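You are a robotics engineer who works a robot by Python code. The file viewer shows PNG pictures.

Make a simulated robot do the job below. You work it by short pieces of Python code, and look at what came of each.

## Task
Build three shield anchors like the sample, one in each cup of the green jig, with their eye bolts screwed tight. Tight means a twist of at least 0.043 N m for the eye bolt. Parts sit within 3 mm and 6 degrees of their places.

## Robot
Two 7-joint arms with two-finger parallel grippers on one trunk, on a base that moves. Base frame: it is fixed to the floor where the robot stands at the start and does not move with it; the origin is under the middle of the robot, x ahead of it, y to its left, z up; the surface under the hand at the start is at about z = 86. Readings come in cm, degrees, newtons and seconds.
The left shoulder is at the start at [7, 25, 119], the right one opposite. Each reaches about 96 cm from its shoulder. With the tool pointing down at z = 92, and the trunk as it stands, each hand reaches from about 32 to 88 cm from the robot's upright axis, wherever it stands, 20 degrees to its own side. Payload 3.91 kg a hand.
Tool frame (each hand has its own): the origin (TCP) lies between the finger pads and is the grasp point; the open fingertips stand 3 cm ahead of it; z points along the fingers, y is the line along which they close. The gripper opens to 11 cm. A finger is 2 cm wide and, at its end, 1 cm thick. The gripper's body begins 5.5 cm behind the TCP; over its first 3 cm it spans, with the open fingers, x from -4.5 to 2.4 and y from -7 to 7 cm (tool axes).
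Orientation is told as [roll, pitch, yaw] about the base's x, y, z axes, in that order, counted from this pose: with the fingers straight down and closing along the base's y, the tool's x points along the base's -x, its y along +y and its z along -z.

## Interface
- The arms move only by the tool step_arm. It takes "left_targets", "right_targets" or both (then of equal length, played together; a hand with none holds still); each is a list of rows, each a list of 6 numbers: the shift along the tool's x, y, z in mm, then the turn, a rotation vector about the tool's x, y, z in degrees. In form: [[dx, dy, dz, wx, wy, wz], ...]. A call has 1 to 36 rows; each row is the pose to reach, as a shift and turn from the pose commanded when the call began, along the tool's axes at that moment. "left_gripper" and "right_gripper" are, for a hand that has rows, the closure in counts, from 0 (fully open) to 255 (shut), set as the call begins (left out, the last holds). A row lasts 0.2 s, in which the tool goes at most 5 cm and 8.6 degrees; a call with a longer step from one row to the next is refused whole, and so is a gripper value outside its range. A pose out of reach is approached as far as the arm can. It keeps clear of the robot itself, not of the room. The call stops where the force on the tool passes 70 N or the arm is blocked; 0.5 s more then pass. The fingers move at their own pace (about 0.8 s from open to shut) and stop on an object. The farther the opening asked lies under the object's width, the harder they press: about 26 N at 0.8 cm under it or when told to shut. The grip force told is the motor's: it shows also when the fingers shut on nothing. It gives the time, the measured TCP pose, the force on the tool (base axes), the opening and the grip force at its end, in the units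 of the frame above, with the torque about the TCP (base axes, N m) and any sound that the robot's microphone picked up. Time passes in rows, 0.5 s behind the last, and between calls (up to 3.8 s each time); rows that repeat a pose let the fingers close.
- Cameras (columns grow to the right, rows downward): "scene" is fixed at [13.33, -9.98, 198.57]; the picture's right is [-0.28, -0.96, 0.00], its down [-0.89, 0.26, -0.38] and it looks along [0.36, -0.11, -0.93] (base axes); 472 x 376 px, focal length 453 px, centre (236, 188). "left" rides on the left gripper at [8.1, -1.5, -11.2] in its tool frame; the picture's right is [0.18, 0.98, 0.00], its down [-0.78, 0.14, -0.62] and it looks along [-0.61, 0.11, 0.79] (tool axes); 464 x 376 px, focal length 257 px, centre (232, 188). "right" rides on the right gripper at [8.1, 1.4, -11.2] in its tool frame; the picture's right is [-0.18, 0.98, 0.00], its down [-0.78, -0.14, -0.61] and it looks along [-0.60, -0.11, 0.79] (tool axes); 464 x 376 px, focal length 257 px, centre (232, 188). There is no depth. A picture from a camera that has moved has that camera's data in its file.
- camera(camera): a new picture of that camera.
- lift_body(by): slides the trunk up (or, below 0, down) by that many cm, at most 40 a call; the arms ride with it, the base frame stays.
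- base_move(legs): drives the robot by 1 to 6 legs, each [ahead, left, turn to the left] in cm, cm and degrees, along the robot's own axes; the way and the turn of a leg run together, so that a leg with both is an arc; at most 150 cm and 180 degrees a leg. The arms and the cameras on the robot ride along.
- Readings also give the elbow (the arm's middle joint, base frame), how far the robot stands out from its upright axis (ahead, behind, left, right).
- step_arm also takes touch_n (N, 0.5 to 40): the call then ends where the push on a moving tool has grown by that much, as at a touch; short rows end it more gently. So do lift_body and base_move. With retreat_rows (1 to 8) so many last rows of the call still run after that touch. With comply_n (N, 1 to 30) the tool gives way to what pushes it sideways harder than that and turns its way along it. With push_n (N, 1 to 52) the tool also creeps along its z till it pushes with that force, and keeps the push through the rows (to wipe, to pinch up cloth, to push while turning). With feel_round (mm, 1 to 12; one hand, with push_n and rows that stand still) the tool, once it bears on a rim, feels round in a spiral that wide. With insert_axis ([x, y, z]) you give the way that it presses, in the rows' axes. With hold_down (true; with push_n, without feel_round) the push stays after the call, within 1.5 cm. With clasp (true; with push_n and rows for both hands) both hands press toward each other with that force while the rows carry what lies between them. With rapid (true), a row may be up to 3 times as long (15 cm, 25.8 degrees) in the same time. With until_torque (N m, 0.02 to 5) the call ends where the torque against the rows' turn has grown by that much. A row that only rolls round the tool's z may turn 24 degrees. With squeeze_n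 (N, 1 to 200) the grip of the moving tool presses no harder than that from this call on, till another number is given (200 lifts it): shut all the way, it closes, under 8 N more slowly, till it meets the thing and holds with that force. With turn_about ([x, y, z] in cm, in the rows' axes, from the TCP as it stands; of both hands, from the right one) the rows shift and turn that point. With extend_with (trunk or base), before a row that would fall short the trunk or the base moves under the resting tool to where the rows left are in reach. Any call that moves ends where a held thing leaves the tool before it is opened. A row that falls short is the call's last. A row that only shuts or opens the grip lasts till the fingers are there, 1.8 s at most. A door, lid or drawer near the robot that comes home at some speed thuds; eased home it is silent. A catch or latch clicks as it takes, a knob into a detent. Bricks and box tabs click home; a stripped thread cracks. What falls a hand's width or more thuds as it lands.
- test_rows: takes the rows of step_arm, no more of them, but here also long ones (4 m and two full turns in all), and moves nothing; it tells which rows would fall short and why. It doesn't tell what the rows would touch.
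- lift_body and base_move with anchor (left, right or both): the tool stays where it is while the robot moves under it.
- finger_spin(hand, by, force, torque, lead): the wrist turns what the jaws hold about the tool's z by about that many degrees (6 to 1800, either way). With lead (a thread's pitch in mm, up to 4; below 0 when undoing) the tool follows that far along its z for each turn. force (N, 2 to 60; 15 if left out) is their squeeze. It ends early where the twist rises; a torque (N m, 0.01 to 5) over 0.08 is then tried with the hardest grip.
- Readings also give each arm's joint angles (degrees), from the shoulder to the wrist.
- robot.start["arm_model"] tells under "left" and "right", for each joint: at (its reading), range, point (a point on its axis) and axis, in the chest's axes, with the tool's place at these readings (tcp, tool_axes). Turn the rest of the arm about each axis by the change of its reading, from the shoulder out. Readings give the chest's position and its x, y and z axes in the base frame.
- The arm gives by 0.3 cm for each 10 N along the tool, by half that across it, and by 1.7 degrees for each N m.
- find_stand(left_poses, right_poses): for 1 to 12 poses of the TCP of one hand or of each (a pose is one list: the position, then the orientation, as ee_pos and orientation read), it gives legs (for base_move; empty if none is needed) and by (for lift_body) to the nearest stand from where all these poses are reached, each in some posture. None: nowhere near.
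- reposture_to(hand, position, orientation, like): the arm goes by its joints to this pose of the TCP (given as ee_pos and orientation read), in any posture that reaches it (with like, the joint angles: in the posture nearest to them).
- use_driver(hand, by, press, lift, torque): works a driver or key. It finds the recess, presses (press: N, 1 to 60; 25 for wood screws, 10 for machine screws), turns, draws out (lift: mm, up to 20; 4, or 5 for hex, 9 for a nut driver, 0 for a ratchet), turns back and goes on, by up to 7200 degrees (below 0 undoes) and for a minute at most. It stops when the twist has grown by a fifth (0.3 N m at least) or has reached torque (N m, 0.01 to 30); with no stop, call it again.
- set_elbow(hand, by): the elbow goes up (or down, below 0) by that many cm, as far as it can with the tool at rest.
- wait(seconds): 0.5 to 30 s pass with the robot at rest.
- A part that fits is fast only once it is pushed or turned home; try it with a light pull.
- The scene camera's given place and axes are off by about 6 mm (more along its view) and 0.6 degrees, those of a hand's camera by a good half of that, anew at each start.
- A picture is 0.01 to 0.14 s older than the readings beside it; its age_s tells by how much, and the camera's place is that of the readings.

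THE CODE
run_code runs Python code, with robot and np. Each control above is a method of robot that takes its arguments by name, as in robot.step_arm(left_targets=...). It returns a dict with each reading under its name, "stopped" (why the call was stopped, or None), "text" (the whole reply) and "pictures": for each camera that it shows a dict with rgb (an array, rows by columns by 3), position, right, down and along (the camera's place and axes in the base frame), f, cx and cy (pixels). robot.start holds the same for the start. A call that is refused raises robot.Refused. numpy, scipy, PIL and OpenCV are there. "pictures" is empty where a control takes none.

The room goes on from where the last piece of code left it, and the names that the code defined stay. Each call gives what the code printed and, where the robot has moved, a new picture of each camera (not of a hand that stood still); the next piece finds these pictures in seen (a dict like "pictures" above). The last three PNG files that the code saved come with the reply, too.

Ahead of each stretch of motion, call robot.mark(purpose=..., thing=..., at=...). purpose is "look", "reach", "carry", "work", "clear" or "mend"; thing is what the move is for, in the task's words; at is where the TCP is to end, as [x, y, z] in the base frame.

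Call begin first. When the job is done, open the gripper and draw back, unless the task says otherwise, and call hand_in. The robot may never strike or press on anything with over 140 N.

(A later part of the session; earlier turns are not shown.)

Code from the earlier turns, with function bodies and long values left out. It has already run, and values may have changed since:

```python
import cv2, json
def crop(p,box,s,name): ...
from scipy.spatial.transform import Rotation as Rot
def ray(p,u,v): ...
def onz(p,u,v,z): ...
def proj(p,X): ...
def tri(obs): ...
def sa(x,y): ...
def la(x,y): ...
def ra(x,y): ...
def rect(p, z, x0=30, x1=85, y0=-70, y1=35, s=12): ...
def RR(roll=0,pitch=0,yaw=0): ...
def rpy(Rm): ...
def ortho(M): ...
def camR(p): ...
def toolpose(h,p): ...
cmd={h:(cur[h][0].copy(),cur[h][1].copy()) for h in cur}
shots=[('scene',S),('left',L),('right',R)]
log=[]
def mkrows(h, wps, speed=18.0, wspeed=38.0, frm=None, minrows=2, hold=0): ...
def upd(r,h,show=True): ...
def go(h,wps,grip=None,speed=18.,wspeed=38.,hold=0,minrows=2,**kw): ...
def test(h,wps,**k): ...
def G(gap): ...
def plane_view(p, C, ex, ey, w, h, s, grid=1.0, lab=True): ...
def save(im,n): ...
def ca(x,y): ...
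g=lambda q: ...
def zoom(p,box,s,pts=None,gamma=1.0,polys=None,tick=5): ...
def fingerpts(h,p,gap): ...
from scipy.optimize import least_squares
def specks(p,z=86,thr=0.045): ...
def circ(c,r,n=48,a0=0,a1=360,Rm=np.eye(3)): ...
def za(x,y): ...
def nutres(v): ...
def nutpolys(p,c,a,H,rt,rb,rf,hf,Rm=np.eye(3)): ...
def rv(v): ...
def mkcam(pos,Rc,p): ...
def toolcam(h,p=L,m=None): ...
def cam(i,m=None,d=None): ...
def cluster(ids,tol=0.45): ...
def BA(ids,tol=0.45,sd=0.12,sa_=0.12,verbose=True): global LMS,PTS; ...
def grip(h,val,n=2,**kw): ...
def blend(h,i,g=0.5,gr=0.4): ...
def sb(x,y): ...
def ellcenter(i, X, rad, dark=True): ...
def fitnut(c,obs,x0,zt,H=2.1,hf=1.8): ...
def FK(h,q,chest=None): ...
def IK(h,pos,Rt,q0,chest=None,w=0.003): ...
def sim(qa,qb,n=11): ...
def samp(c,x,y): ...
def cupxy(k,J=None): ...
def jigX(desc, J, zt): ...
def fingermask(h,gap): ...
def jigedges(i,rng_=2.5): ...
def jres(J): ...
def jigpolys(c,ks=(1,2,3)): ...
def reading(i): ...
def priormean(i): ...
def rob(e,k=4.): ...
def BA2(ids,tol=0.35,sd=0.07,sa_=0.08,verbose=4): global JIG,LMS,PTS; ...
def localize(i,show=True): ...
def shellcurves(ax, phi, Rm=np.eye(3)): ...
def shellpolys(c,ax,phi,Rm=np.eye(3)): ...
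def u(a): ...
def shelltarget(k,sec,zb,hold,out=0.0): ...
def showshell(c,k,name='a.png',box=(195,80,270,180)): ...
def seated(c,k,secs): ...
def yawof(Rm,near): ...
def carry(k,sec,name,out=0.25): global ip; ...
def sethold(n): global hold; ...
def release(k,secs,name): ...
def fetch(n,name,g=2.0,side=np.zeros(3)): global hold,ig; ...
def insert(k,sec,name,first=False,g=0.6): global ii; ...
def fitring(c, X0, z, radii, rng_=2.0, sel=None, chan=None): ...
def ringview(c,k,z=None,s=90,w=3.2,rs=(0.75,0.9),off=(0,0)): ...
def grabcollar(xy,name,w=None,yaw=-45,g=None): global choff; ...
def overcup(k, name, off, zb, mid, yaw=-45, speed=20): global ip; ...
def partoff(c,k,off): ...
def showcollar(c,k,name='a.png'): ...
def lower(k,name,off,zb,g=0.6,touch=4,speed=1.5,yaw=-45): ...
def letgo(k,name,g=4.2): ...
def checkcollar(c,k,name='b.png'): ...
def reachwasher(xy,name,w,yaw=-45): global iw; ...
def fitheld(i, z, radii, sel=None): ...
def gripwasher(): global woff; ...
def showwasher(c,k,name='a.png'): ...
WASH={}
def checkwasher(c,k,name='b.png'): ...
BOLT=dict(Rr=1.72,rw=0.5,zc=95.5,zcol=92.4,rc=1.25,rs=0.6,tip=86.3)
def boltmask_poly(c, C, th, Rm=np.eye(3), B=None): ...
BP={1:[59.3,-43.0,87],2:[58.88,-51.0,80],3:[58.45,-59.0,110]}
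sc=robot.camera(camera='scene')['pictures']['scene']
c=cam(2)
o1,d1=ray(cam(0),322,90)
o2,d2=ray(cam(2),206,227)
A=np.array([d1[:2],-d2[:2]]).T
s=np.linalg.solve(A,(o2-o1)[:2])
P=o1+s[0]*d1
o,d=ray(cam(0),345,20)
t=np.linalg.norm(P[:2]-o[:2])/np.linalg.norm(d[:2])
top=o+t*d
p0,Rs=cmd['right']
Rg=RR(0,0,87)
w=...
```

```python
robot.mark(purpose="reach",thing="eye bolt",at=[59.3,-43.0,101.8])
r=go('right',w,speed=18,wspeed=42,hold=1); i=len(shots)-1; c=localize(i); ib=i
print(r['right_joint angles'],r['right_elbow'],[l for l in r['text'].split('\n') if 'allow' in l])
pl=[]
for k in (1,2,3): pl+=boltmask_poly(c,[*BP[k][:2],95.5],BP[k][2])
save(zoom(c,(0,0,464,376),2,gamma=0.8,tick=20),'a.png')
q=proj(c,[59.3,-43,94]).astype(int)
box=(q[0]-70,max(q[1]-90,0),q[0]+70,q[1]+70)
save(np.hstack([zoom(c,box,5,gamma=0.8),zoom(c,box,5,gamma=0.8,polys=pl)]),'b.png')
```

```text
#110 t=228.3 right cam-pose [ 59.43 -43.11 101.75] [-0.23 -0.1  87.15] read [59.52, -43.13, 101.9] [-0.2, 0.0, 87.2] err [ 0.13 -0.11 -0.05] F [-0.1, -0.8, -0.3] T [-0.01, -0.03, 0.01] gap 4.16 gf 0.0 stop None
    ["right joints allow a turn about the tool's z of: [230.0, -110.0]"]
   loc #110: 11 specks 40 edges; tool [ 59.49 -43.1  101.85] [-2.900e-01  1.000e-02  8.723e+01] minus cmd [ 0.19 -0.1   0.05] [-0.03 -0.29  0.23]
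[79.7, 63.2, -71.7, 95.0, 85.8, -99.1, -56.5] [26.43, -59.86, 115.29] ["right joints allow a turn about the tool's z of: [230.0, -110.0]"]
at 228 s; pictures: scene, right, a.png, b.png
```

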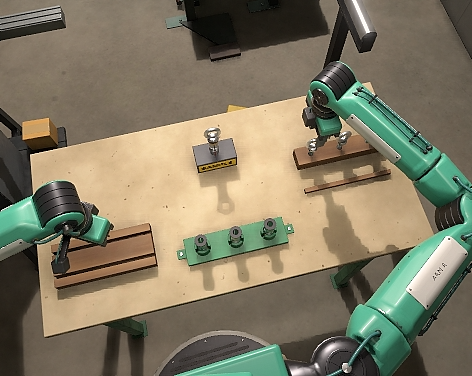

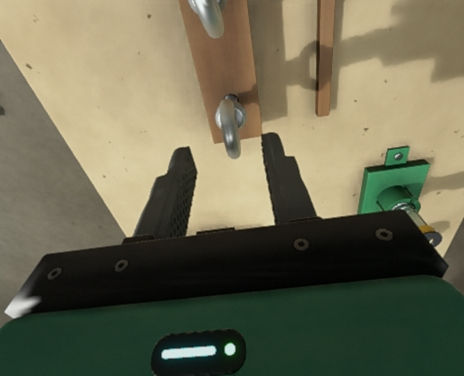

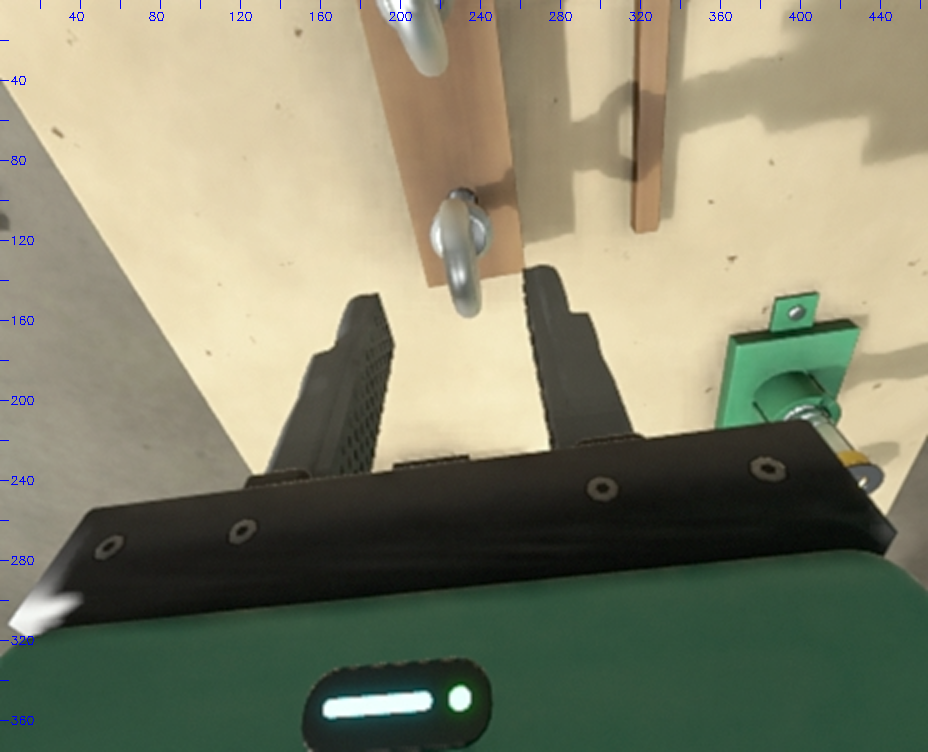

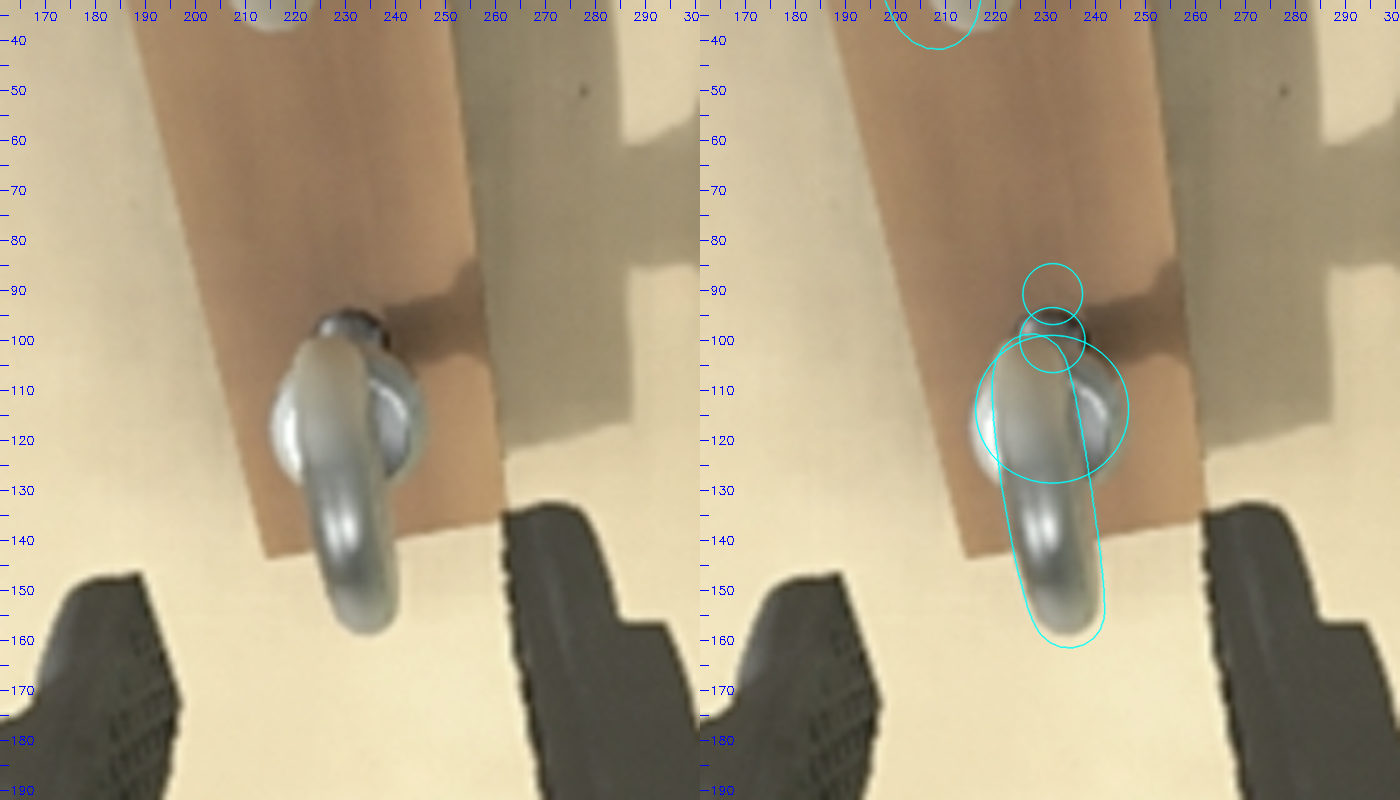

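```python
from scipy.ndimage import map_coordinates, gaussian_filter
def ringpts(C,th,Rr,Rm=np.eye(3),n=180):
    a=np.linspace(0,2*np.pi,n,endpoint=False)
    return np.array(C)+(Rm@(Rr*(np.outer(np.cos(a),u(th))+np.outer(np.sin(a),[0,0,1.]))).T).T,a
def raydist(c,uv,X):
    uv=np.atleast_2d(uv); D=c['along']+np.outer((uv[:,0]-c['cx'])/c['f'],c['right'])+np.outer((uv[:,1]-c['cy'])/c['f'],c['down']); D/=np.linalg.norm(D,axis=1)[:,None]
    V=X-c['position']; t=D@V.T; d2=(V**2).sum(1)[None]-t**2; k=d2.argmin(1)
    return np.sqrt(d2.min(1)),t[np.arange(len(k)),k],k
def eyeedges(c,C,th,B,Rm=np.eye(3),rg=3.0,excl=None,thr=6):
    X,a=ringpts(C,th,B['Rr'],Rm,360); im=gaussian_filter(c['rgb'].astype(float),(0.6,0.6,0)); out=[]
    colc=np.array(C)+Rm@[0,0,B['zcol']+0.5-B['zc']]; qc=proj(c,colc); rc=c['f']*(B['rc']+0.25)/np.linalg.norm(colc-c['position'])
    for o in boltmask_poly(c,C,th,Rm,B)[:-3]:
        s=np.r_[0,np.cumsum(np.linalg.norm(np.diff(o,axis=0),axis=1))]
        if s[-1]<8: continue
        f=lambda z:np.c_[np.interp(z%s[-1],s,o[:,0]),np.interp(z%s[-1],s,o[:,1])]
        ss=np.arange(0,s[-1],1.5); P=f(ss); T=f(ss+1.5)-f(ss-1.5); N=np.c_[T[:,1],-T[:,0]]; N/=np.linalg.norm(N,axis=1)[:,None]
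        for p,n in zip(P,N):
            if np.linalg.norm(p-qc)<rc or (excl and excl(p)) or not(3<p[0]<460 and 3<p[1]<372): continue
            ts=np.arange(-rg,rg+.01,0.2); Q=p+np.outer(ts,n)
            v=np.stack([map_coordinates(im[...,j],[Q[:,1]-.5,Q[:,0]-.5],order=3,prefilter=False,mode='nearest') for j in range(3)],1)
            v=np.c_[v.mean(1)*0.6,(v[:,0]-v[:,2])*1.5]
            g=np.linalg.norm(np.gradient(v,0.2,axis=0),axis=1); k=g.argmax()
            if 0<k<len(ts)-1 and g[k]>thr: out.append(Q[k])
    return np.array(out).reshape(-1,2)
def fiteye(ids,C,th,B,free=True,excl={},it=3,zfix=None):
    B=dict(B); x=np.array([*C,th,B['Rr'],B['rw']]); x0=x.copy()
    for n in range(it):
        B['Rr'],B['rw']=x[4:]; cs={i:(cam(i) if np.isscalar(i) else i) for i in ids}
        ed={i:eyeedges(cs[i],x[:3],x[3],B,rg=3.5 if n==0 else 2.0,excl=excl.get(i)) for i in ids}
        def f(x):
            X,_=ringpts(x[:3],x[3],x[4],n=360); res=[(x-x0)/[1,1,(0.3 if zfix is None else zfix),20,.3 if free else .002,.3 if free else .002]]
            for i in ids:
                if len(ed[i]): d,t,_=raydist(cs[i],ed[i],X); res.append(rob((d-x[5])/t*cs[i]['f']/0.4))
            return np.concatenate(res)
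        x=least_squares(f,x,diff_step=1e-5,x_scale=[1,1,1,30,1,1]).x
    B['Rr'],B['rw']=x[4:]
    return x,ed,B
x,ed,B1=fiteye([110,2,17,0],[59.3,-43.05,95.5],87,BOLT,excl={2:lambda p:p[0]>316})
print(x.round(2),{k:len(v) for k,v in ed.items()})
ims=[]
for i,s,hw in ((110,6,50),(2,12,25),(17,12,25),(0,20,15)):
    c=cam(i); q=proj(c,[59.3,-43,94.5]).astype(int); box=(q[0]-hw,q[1]-hw,q[0]+hw,q[1]+hw)
    ims.append(zoom(c,box,s,gamma=0.8,polys=boltmask_poly(c,x[:3],x[3],B=B1),pts=ed[i]))
save(np.vstack([np.hstack(ims[:2]),np.hstack(ims[2:])]),'a.png')
```

```text
[ 59.34 -42.97  95.28  87.6    1.67   0.45] {110: 44, 2: 24, 17: 0, 0: 22}
at 228 s; pictures: a.png
```

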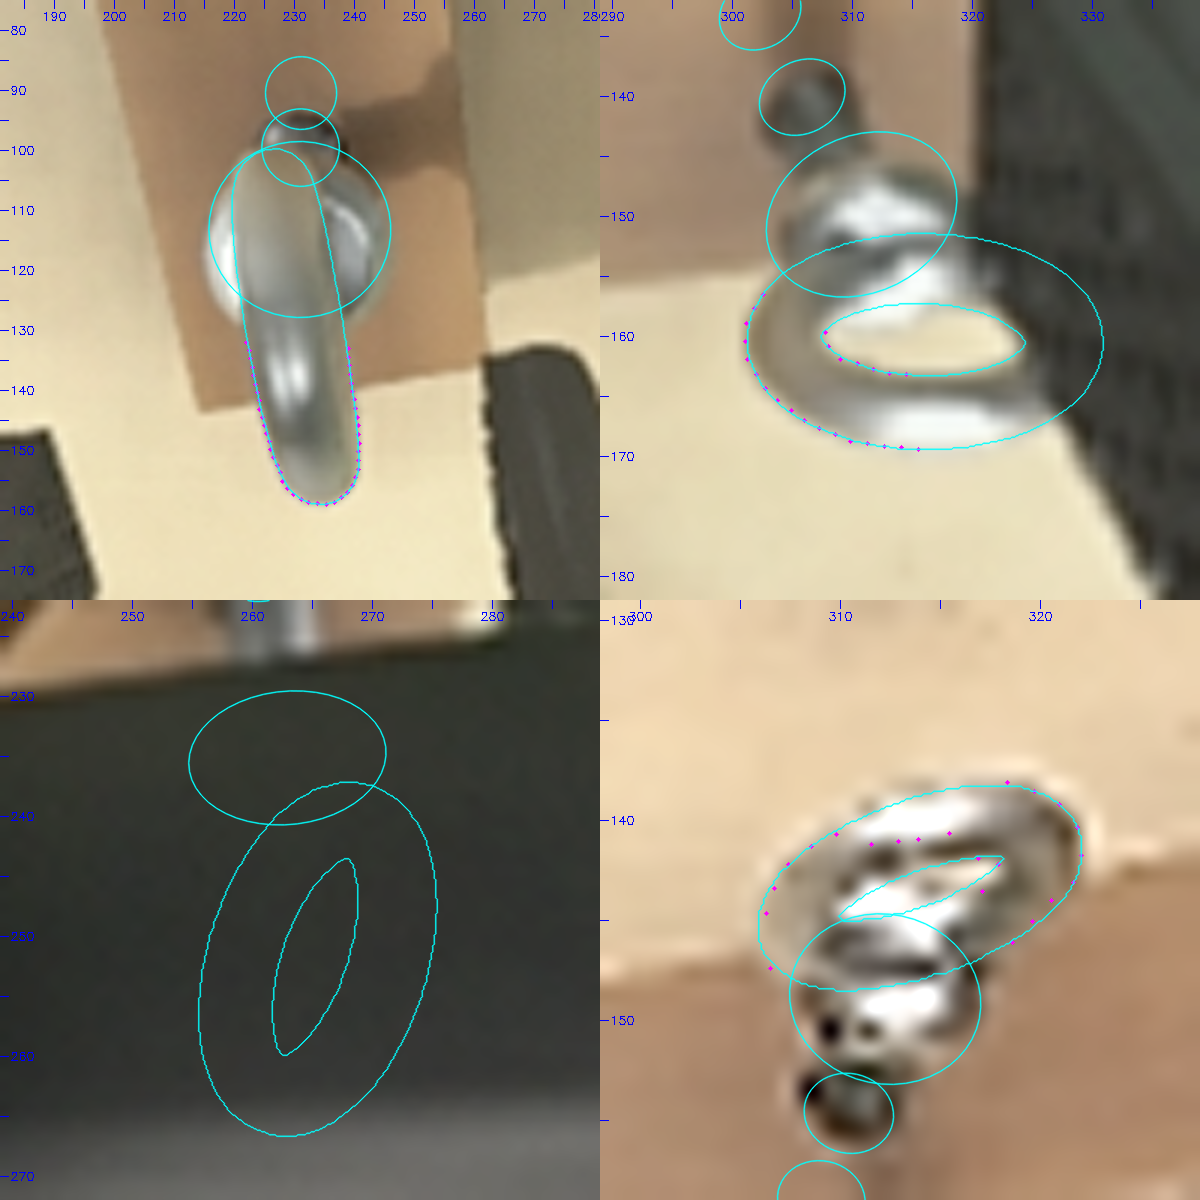

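```python
BOLT.update(Rr=1.67,rw=0.45,zc=95.28,zcol=92.62,rc=1.18,rs=0.55,tip=86.3)
blend('right',ib,0.7,0.5)
Rg=RR(0,0,87.6); tg=np.array([59.34,-42.97,97.0])
robot.mark(purpose="reach",thing="eye bolt",at=tg.round(1).tolist())
r=go('right',[(tg+[0,0,2.0],Rg),(tg,Rg)],grip=G(2.4),speed=7,hold=1); i=len(shots)-1; c=localize(i)
box=(150,90,320,260)
save(zoom(c,box,5,gamma=0.8,polys=boltmask_poly(c,x[:3],x[3])),'a.png')
x2,ed,B2=fiteye([110,i,2,0],x[:3],x[3],BOLT,excl={2:lambda p:p[0]>316}); print(x2.round(2),{k:len(v) for k,v in ed.items()})
t,Rt=c['tool']; print('eye in tool',(Rt.T@(x2[:3]-t)).round(2))
```

```text
#111 t=230.3 right cam-pose [ 59.24 -43.08  96.78] [ 0.21 -0.33 87.46] read [59.37, -42.91, 97.03] [0.2, -0.3, 87.5] err [-0.1  -0.11 -0.22] F [-0.2, 0.6, 0.0] T [-0.02, -0.03, -0.05] gap 2.46 gf 0.1 stop None
    ["right joints allow a turn about the tool's z of: [230.0, -110.0]"]
   loc #111: 8 specks 7 edges; tool [ 59.34 -43.02  96.91] [ 0.15 -0.29 87.49] minus cmd [-0.   -0.05 -0.09] [ 0.3   0.13 -0.11]
[ 59.34 -42.97  95.21  87.65   1.7    0.45] {110: 52, 111: 59, 2: 25, 0: 22}
eye in tool [-0.05 -0.01  1.71]
at 230 s; pictures: scene, right, a.png
```

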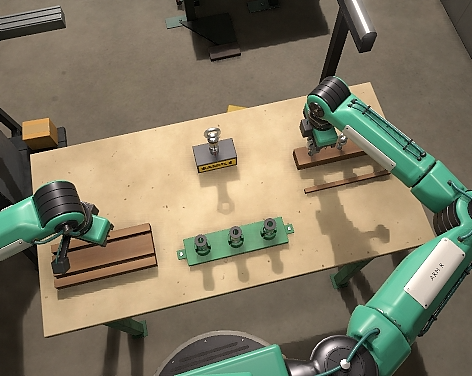

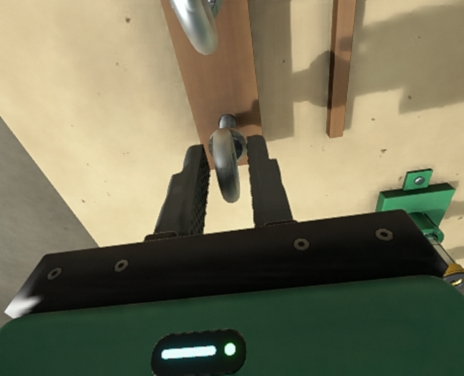

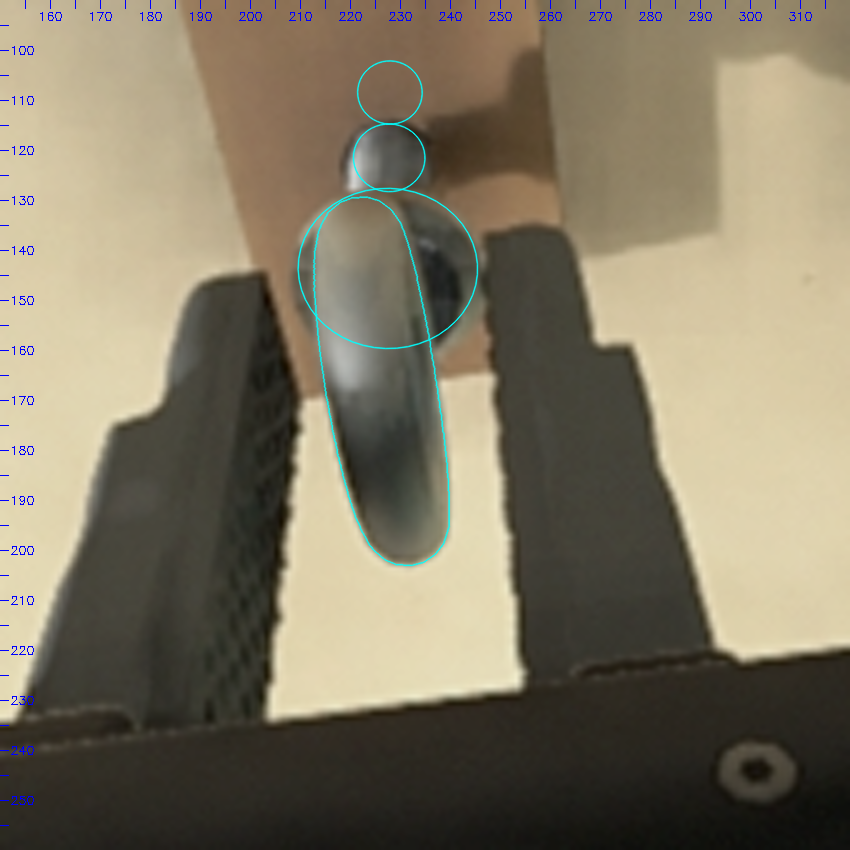

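```python
robot.mark(purpose="reach",thing="eye bolt",at=tg.round(1).tolist())
r=grip('right',255,n=1,squeeze_n=20); i=len(shots)-1; c=localize(i); ig=i
x3,ed,B3=fiteye([i],x2[:3],x2[3],dict(BOLT,Rr=1.7),free=False,zfix=0.01); t,Rt=c['tool']; print(x3.round(2),'eye in tool',(Rt.T@(x3[:3]-t)).round(2))
BOLT.update(Rr=1.7,zc=95.22)
save(zoom(c,box,5,gamma=0.8,polys=boltmask_poly(c,x3[:3],x3[3])),'a.png')
```

```text
#112 t=232.4 right cam-pose [ 59.31 -42.95  96.89] [-0.17  0.1  87.43] read [59.4, -42.86, 97.04] [-0.1, 0.3, 87.4] err [-0.03  0.02 -0.11] F [-0.8, -1.0, 0.5] T [-0.05, 0.03, -0.01] gap 0.97 gf 17.5 stop None
   loc #112: 7 specks 7 edges; tool [ 59.35 -42.95  96.95] [-0.19  0.23 87.45] minus cmd [ 0.01  0.02 -0.05] [-0.24 -0.18 -0.15]
[ 59.39 -42.87  95.21  88.84   1.7    0.45] eye in tool [-0.08 -0.03  1.74]
at 232 s; pictures: scene, right, a.png
```

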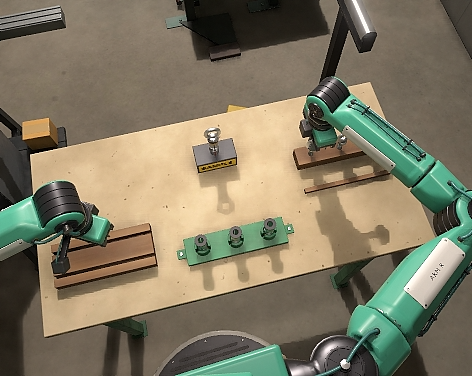

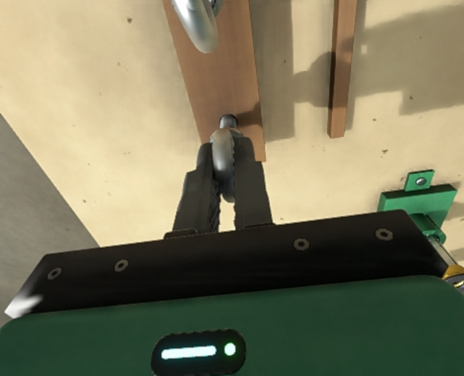

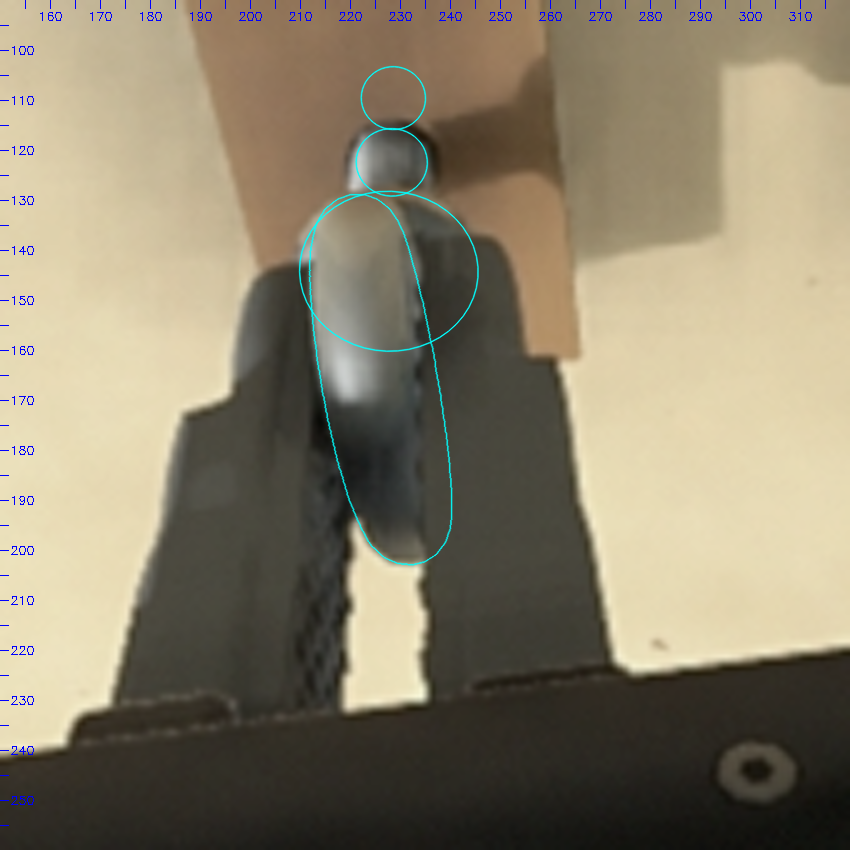

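```python
p0,Rs=cmd['right']; k=1
tgt=np.array([*WASH[k],106.9]); YW=222
w=[(p0+[0,0,2.0],Rs),(p0+[0,0,4.5],Rs),(p0+[-2.0,4.0,9.5],RR(0,0,105)),(np.array([45.0,-12.5,107.8]),RR(0,0,200)),(tgt,RR(0,0,YW))]
n=len(mkrows('right',w,speed=13,wspeed=42)); tt=test('right',w,speed=13,wspeed=42); print(n,tt)
w2=w+[(tgt-[0,0,5],RR(0,0,YW))]+[(tgt-[0,0,5.5],RR(0,0,y)) for y in (135,45,-45,-95)]
rows=[[*(Rs.T@(p-p0)*10),*Rot.from_matrix(Rs.T@R_).as_rotvec(degrees=True)] for p,R_ in w2]
print(robot.test_rows(right_targets=[[float(v) for v in r_] for r_ in rows])['text'])
```

```text
21 every row is in reach
every row is in reach
at 232 s; pictures: scene
```

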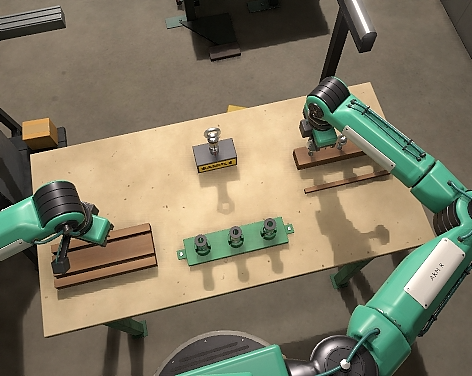

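```python
robot.mark(purpose="carry",thing="eye bolt",at=tgt.round(1).tolist())
r=go('right',w,speed=10,wspeed=42,hold=1); ip=len(shots)-1; c=localize(ip)
print(r['right_joint angles'],r['right_elbow'])
t,Rt=c['tool']
pl=[proj(c,circ(t+Rt@[-0.06,0,zz],0.55,Rm=Rt)) for zz in (8,10.0,10.6)]+[proj(c,circ([*WASH[k],94.7],rr)) for rr in (0.65,1.25)]
box=(190,75,270,155)
save(np.hstack([zoom(c,box,9,gamma=0.8),zoom(c,box,9,gamma=0.8,polys=pl)]),'a.png')
sc=robot.camera(camera='scene')['pictures']['scene']; save(zoom(sc,(150,150,300,280),6),'b.png')
lf=robot.camera(camera='left')['pictures']['left']; save(zoom(lf,(0,0,464,376),2,gamma=0.8,tick=20),'c.png')
```

```text
#113 t=238.4 right cam-pose [ 42.85  -8.54 106.74] [-7.0000e-02 -7.0000e-02 -1.3772e+02] read [42.86, -8.64, 106.82] [0.0, 0.0, -137.8] err [-0.18  0.14 -0.16] F [0.3, 0.5, -1.3] T [0.0, 0.02, 0.01] gap 0.97 gf 17.6 stop None
    ["right joints allow a turn about the tool's z of: [340.0, -40.0]"]
   loc #113: 16 specks 257 edges; tool [ 42.93  -8.56 106.82] [-9.0000e-02  6.0000e-02 -1.3771e+02] minus cmd [-0.1   0.12 -0.08] [0.1  0.01 0.29]
[91.6, 33.0, -79.1, 124.1, 97.6, -98.9, -130.5] [41.65, -45.2, 119.88]
at 238 s; pictures: scene, right, a.png, b.png, c.png
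```

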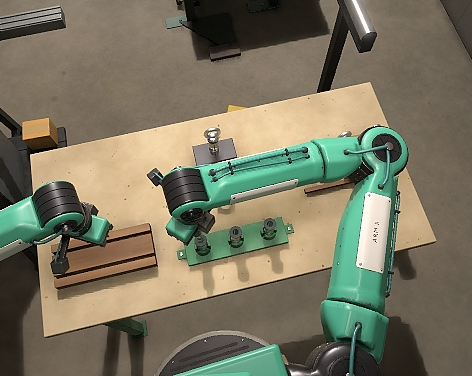

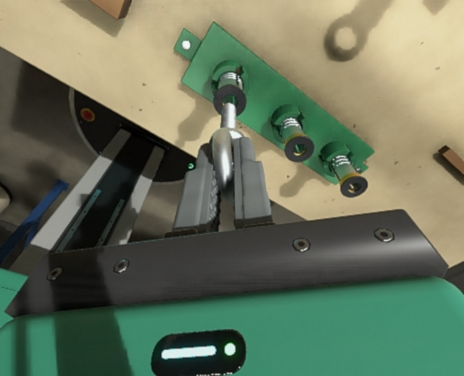

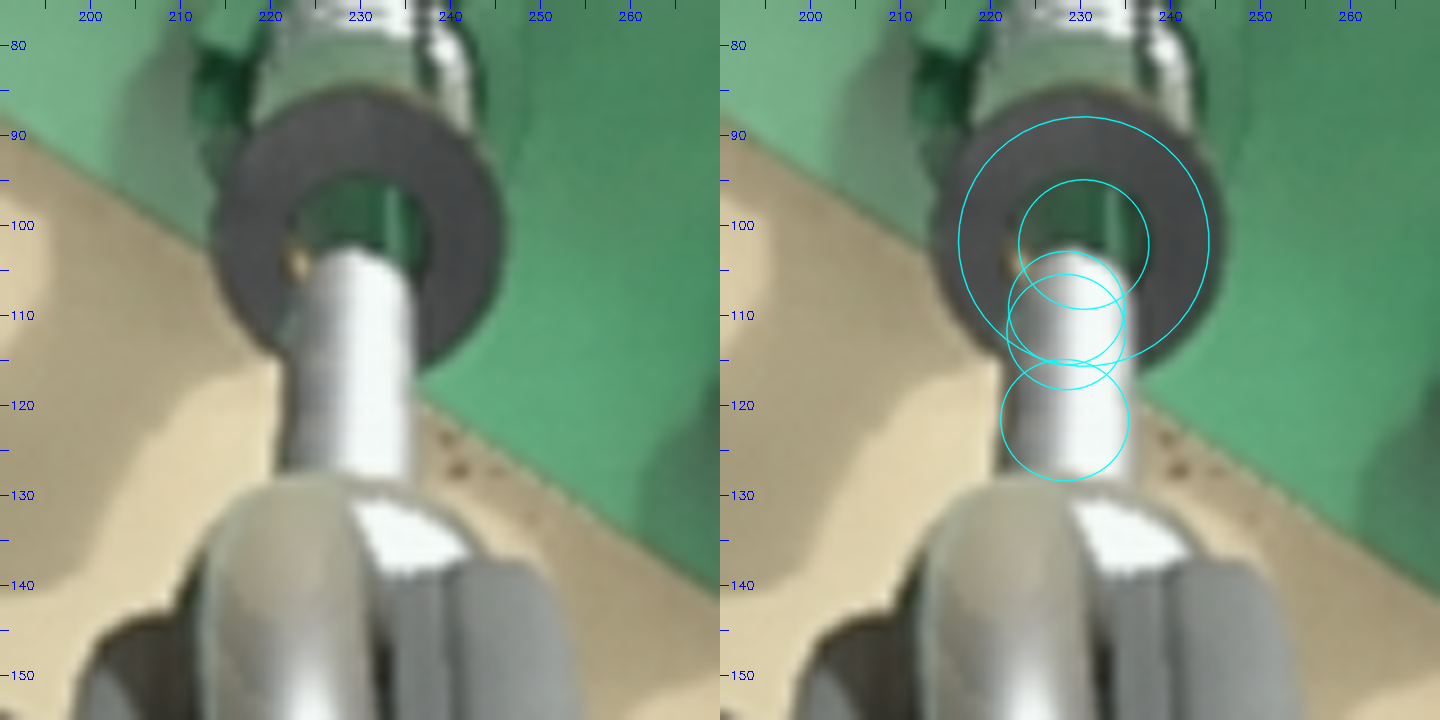

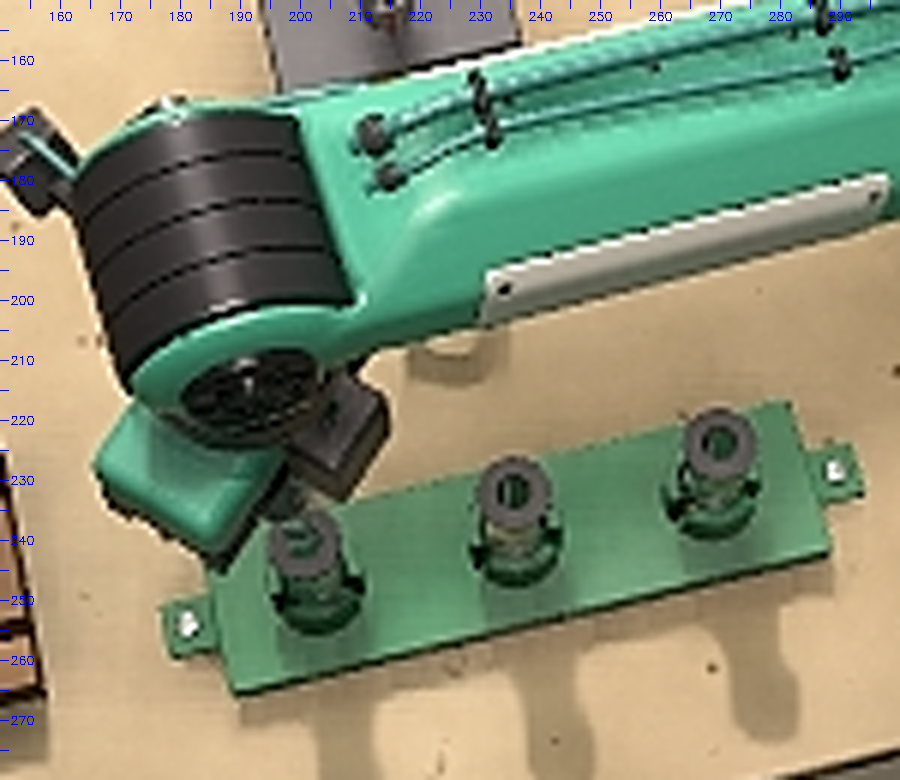

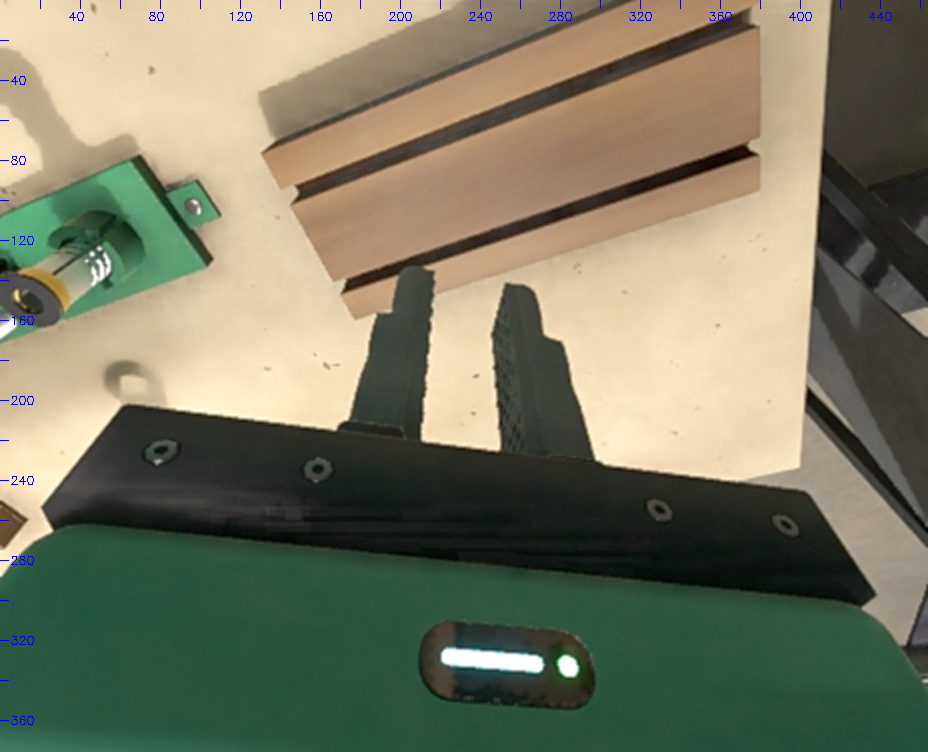

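```python
# left camera (parked) as a second view
lf['tool']=toolpose('left',lf); lf['gap']=2.0; shots.append(('left',lf)); log.append(log[-1]); il=len(shots)-1
cl=localize(il)
pl=[proj(cl,circ(t+Rt@[-0.06,0,zz],0.55,Rm=Rt)) for zz in (10.0,10.6)]+[proj(cl,circ([*WASH[k],94.7],rr)) for rr in (0.65,1.45)]
b2=(0,120,60,190)
save(np.hstack([zoom(cl,b2,11,gamma=0.8),zoom(cl,b2,11,gamma=0.8,polys=pl)]),'a.png')
```

```text
   loc #114: 18 specks 108 edges; tool [ 47.03  13.15 105.99] [-6.000e-02 -1.000e-02 -3.286e+01] minus cmd [ 0.03  0.15 -0.01] [-0.1   0.03  0.05]
at 238 s; pictures: a.png
```

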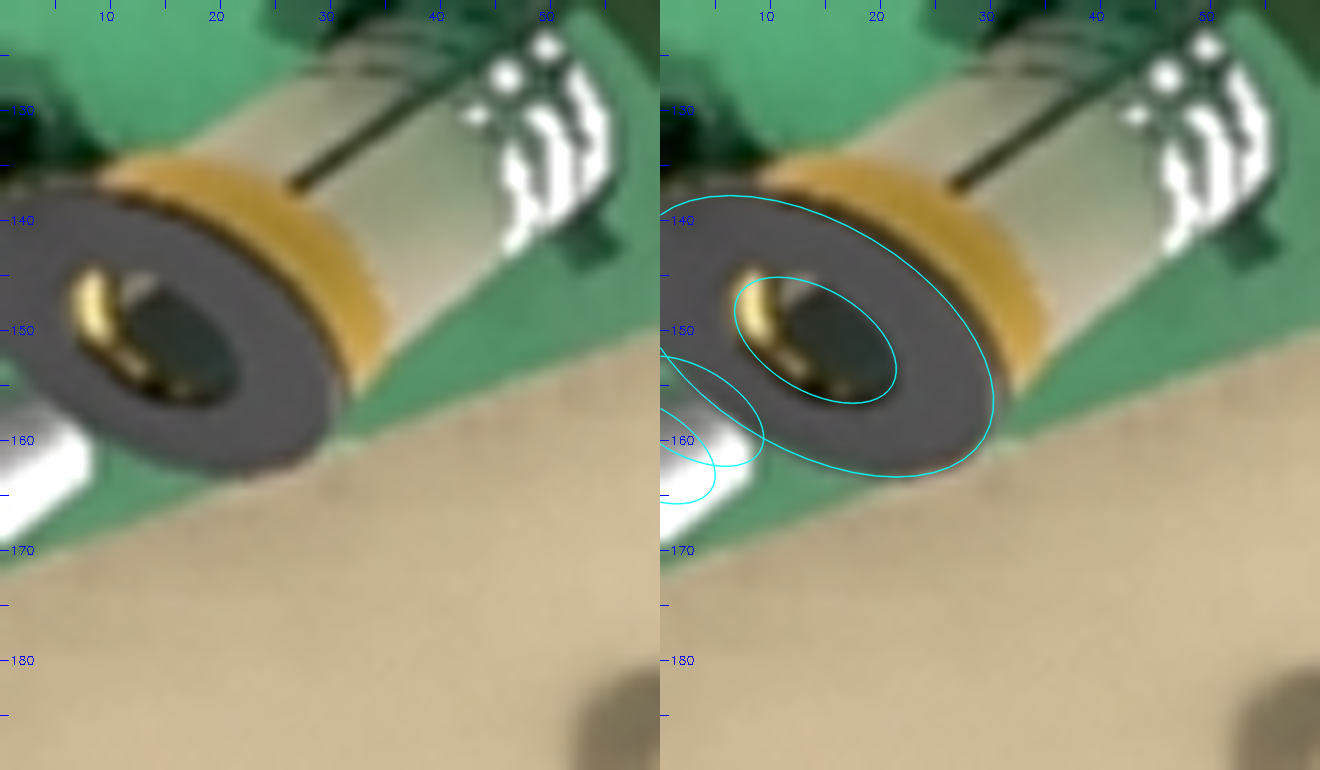

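```python
Xw,rr,n_,e_=fitring(c,WASH[k],94.7,[0.66,1.46],sel=lambda ri,a: np.hypot(*(proj(c,np.r_[WASH[k],94.7]+[0.66,1.46][ri]*u(a))-[228.5,116]))>(11 if ri else 12)); print(Xw.round(2),rr.round(2),n_,e_)
Xl=fitring(cl,WASH[k],94.7,[0.66]); print(Xl)
WASH[k]=0.7*Xw+0.3*Xl[0]
off=np.array([-0.03,0.02,10.55]); Rg=RR(0,0,YW)
blend('right',ip,0.6,0.4)
tg=np.array([*WASH[k],94.95])-Rg@off
robot.mark(purpose="carry",thing="eye bolt",at=tg.round(1).tolist())
r=go('right',[(tg+[0,0,0.7],Rg),(tg,Rg)],speed=2.0,touch_n=3); ip=len(shots)-1; c=localize(ip); t,Rt=c['tool']
print('tip',(t+Rt@off).round(2),'washer',WASH[k].round(2))
def leftview():
    lf=robot.camera(camera='left')['pictures']['left']; c_=dict(cam(il)); c_['rgb']=lf['rgb']; return c_
cl=leftview()
pl=lambda c:[proj(c,circ(t+Rt@off,0.5,Rm=Rt))]+[proj(c,circ([*WASH[k],94.7],rr)) for rr in (0.66,1.46)]
save(np.hstack([zoom(c,(190,75,270,155),9,gamma=0.8,polys=pl(c)),zoom(cl,(0,115,60,187),10,gamma=0.8,polys=pl(cl))]),'a.png')
```

```text
[43.04 -8.59] [0.68 1.49] 53 0.21010981507422663
(array([43.0572967 , -8.70407875]), array([0.67370902]), 40, np.float64(0.11554545670303674))
#115 t=240.0 right cam-pose [ 43.17  -8.6  105.36] [ 2.0000e-02  9.0000e-02 -1.3778e+02] read [43.08, -8.4, 105.52] [0.0, 0.0, -137.8] err [ 0.12 -0.01 -0.14] F [-0.3, -0.6, -2.1] T [-0.01, 0.0, 0.0] gap 0.97 gf 16.9 stop None
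    ["right joints allow a turn about the tool's z of: [300.0, -40.0]"]
   loc #115: 14 specks 240 edges; tool [ 43.09  -8.46 105.48] [-7.0000e-02  8.0000e-02 -1.3773e+02] minus cmd [ 0.03  0.13 -0.02] [ 0.11 -0.01  0.27]
tip [43.08 -8.47 94.93] washer [43.04 -8.63]
at 240 s; pictures: scene, right, a.png
```

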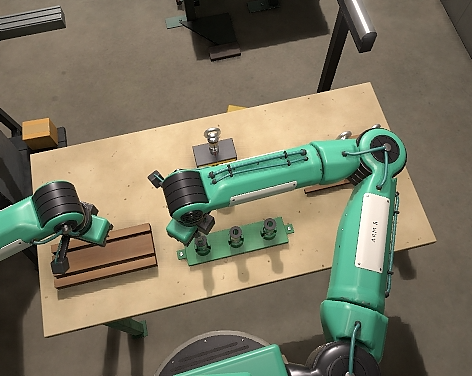

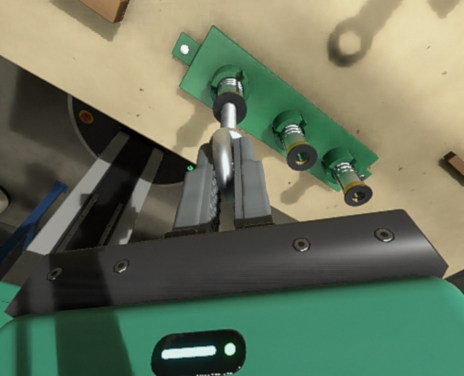

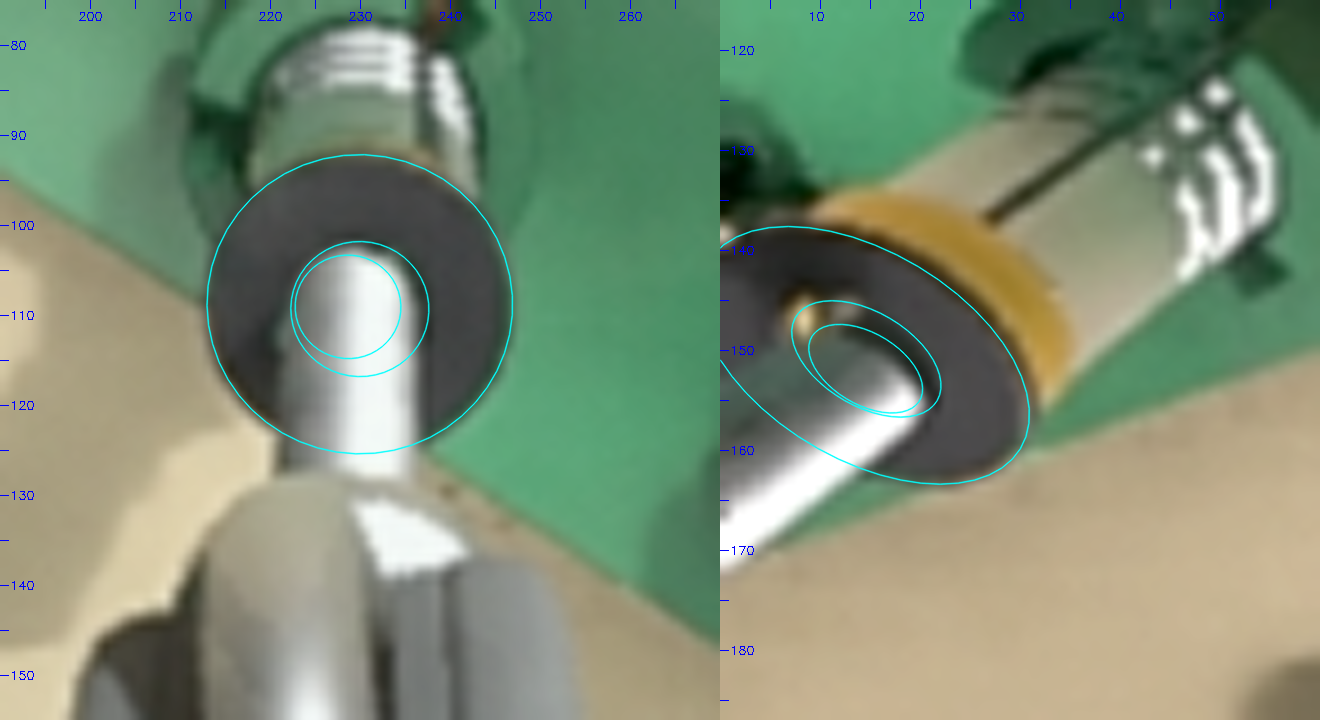

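```python
blend('right',ip,0.85,0.4)
t1=np.array([*WASH[k],94.85])-Rg@off; t2=np.array([*WASH[k],94.0])-Rg@off; t3=np.array([*cupxy(k)[:2],88.3])-Rg@off
robot.mark(purpose="carry",thing="eye bolt",at=(t3+[0,0,0.8]).round(1).tolist())
p0,Rs=cmd['right']
P=[t1,t1-[0,0,0.1]]+[t1+(t2-t1)*s for s in (0.4,0.7,1.0)]+[t2+(t3-t2)*s for s in np.linspace(0,1,15)[1:]]
rows=[[float(v) for v in (*(Rs.T@(p-p0)*10),*Rot.from_matrix(Rs.T@Rg).as_rotvec(degrees=True))] for p in P]
r=robot.step_arm(right_targets=rows,touch_n=3); cmd['right']=(t3,Rg); upd(r,'right'); ip=len(shots)-1; c=localize(ip); t,Rt=c['tool']
if r['stopped']: cmd['right']=(np.array([t3[0],t3[1],t[2]]),Rg)
print('tip',(t+Rt@off).round(2)); print(r['text'][-600:])
cl=leftview()
save(np.hstack([zoom(c,(180,85,280,185),7,gamma=0.8),zoom(cl,(0,100,80,200),7,gamma=0.8)]),'a.png')
```

```text
#116 t=244.2 right cam-pose [43.02 -8.71 99.69] [   0.28   -0.34 -138.19] read [43.02, -8.51, 99.72] [0.2, -0.2, -138.2] err [-0.03 -0.16  0.84] F [0.7, -0.2, 0.2] T [0.06, -0.03, 0.02] gap 0.97 gf 17.0 stop stopped in row 19 (right hand): the force on the tool changed by as much as was asked; the commanded pose now lies on the row's line, as far along as the tool got
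   loc #116: 11 specks 202 edges; tool [43.01 -8.51 99.75] [   0.15   -0.21 -138.16] minus cmd [-0.04  0.05  0.9 ] [-0.26  0.06 -0.16]
tip [42.99 -8.59 89.2 ]
p: 0.97
right_grasp_force: 17.0
right_joint angles: [86.3, 33.4, -84.9, 125.0, 89.1, -94.6, -130.4]
right_elbow: [41.39, -45.34, 116.27]
right joints allow a turn about the tool's z of: [300.0, -40.0]
trunk travel left (down, up): [-61.8, 32.2]
robot x, y, heading: [0.06, 0.17, -0.1]
stands out: [52.6, 29.0, 56.3, 52.3]
chest position: [0.54, -0.01, 118.18]
chest axes: [[1.0, 0.0, -0.0039], [0.0, 1.0, -0.0003], [0.0039, 0.0003, 1.0]]
stopped in row 19 (right hand): the force on the tool changed by as much as was asked; the commanded pose now lies on the row's line, as far along as the tool got
at 244 s; pictures: scene, right, a.png
```

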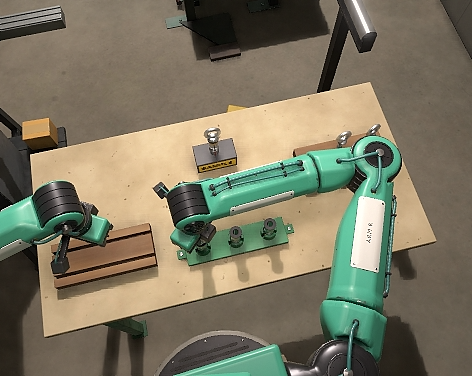

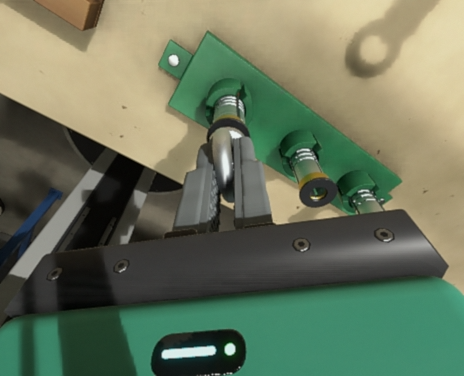

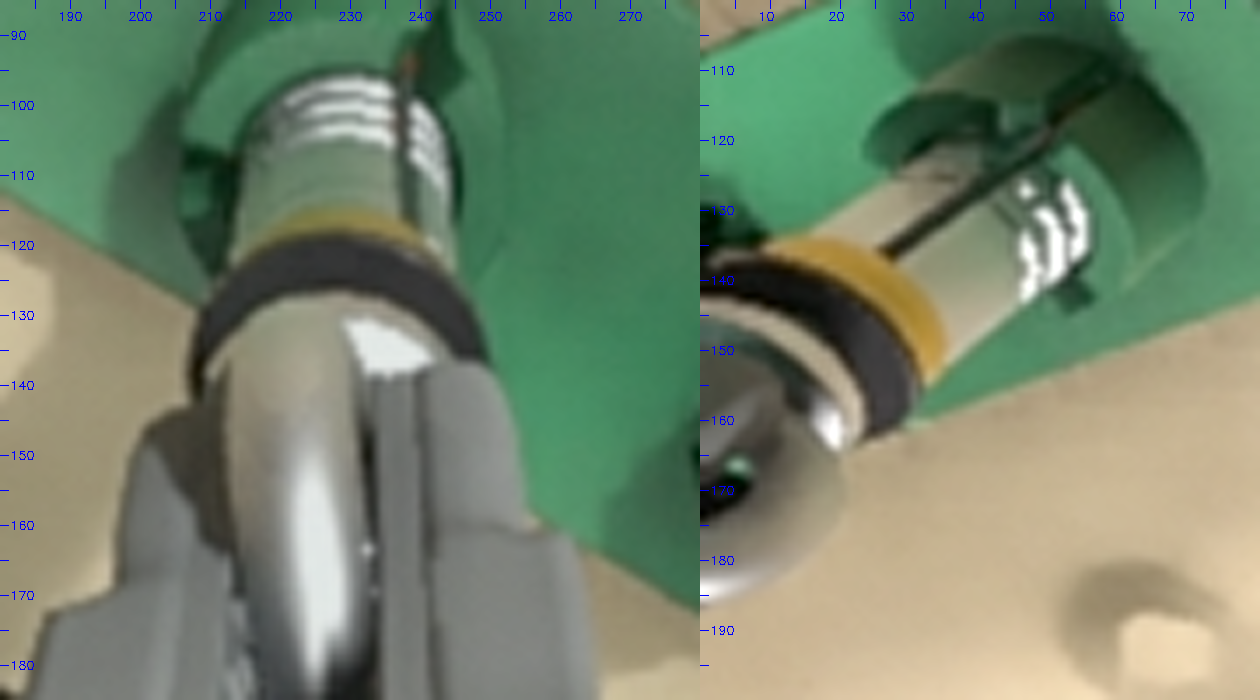

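```python
def rollrows(a,step=22.):
    n=int(np.ceil(abs(a)/step))+1
    wv=np.minimum(1,np.minimum(np.arange(1,n+1),np.arange(n,0,-1))/2.0); s=np.cumsum(wv)/wv.sum()*a
    return [[0,0,0,0,0,float(v)] for v in s]
def extra(r): return [l for l in r['text'].split('\n') if not any(l.startswith(k_) for k_ in('time','left_','right_','trunk','robot x','stands','chest'))]
robot.mark(purpose="work",thing="eye bolt",at=cmd['right'][0].round(1).tolist())
A=272
r=robot.step_arm(right_targets=rollrows(A),push_n=3,until_torque=0.12)
YW-=A; cmd['right']=(cmd['right'][0],RR(0,0,YW)); upd(r,'right'); print(extra(r)); ip=len(shots)-1; c=localize(ip); t,Rt=c['tool']
cl=leftview()
save(np.hstack([zoom(c,(180,85,280,185),7,gamma=0.8),zoom(cl,(0,100,80,200),7,gamma=0.8)]),'a.png')
```

```text
#117 t=247.6 right cam-pose [42.98 -8.66 99.47] [ -0.18   0.18 -50.2 ] read [43.1, -8.65, 99.57] [-0.1, 0.1, -50.0] err [-0.07 -0.1  -0.28] F [1.2, 0.2, 1.0] T [0.03, -0.08, 0.03] gap 0.97 gf 17.5 stop None
["right joints allow a turn about the tool's z of: [30.0, -310.0]"]
   loc #117: 17 specks 178 edges; tool [43.07 -8.59 99.57] [ -0.19   0.14 -49.95] minus cmd [ 0.02 -0.04 -0.17] [-0.02  0.24  0.05]
at 248 s; pictures: scene, right, a.png
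```

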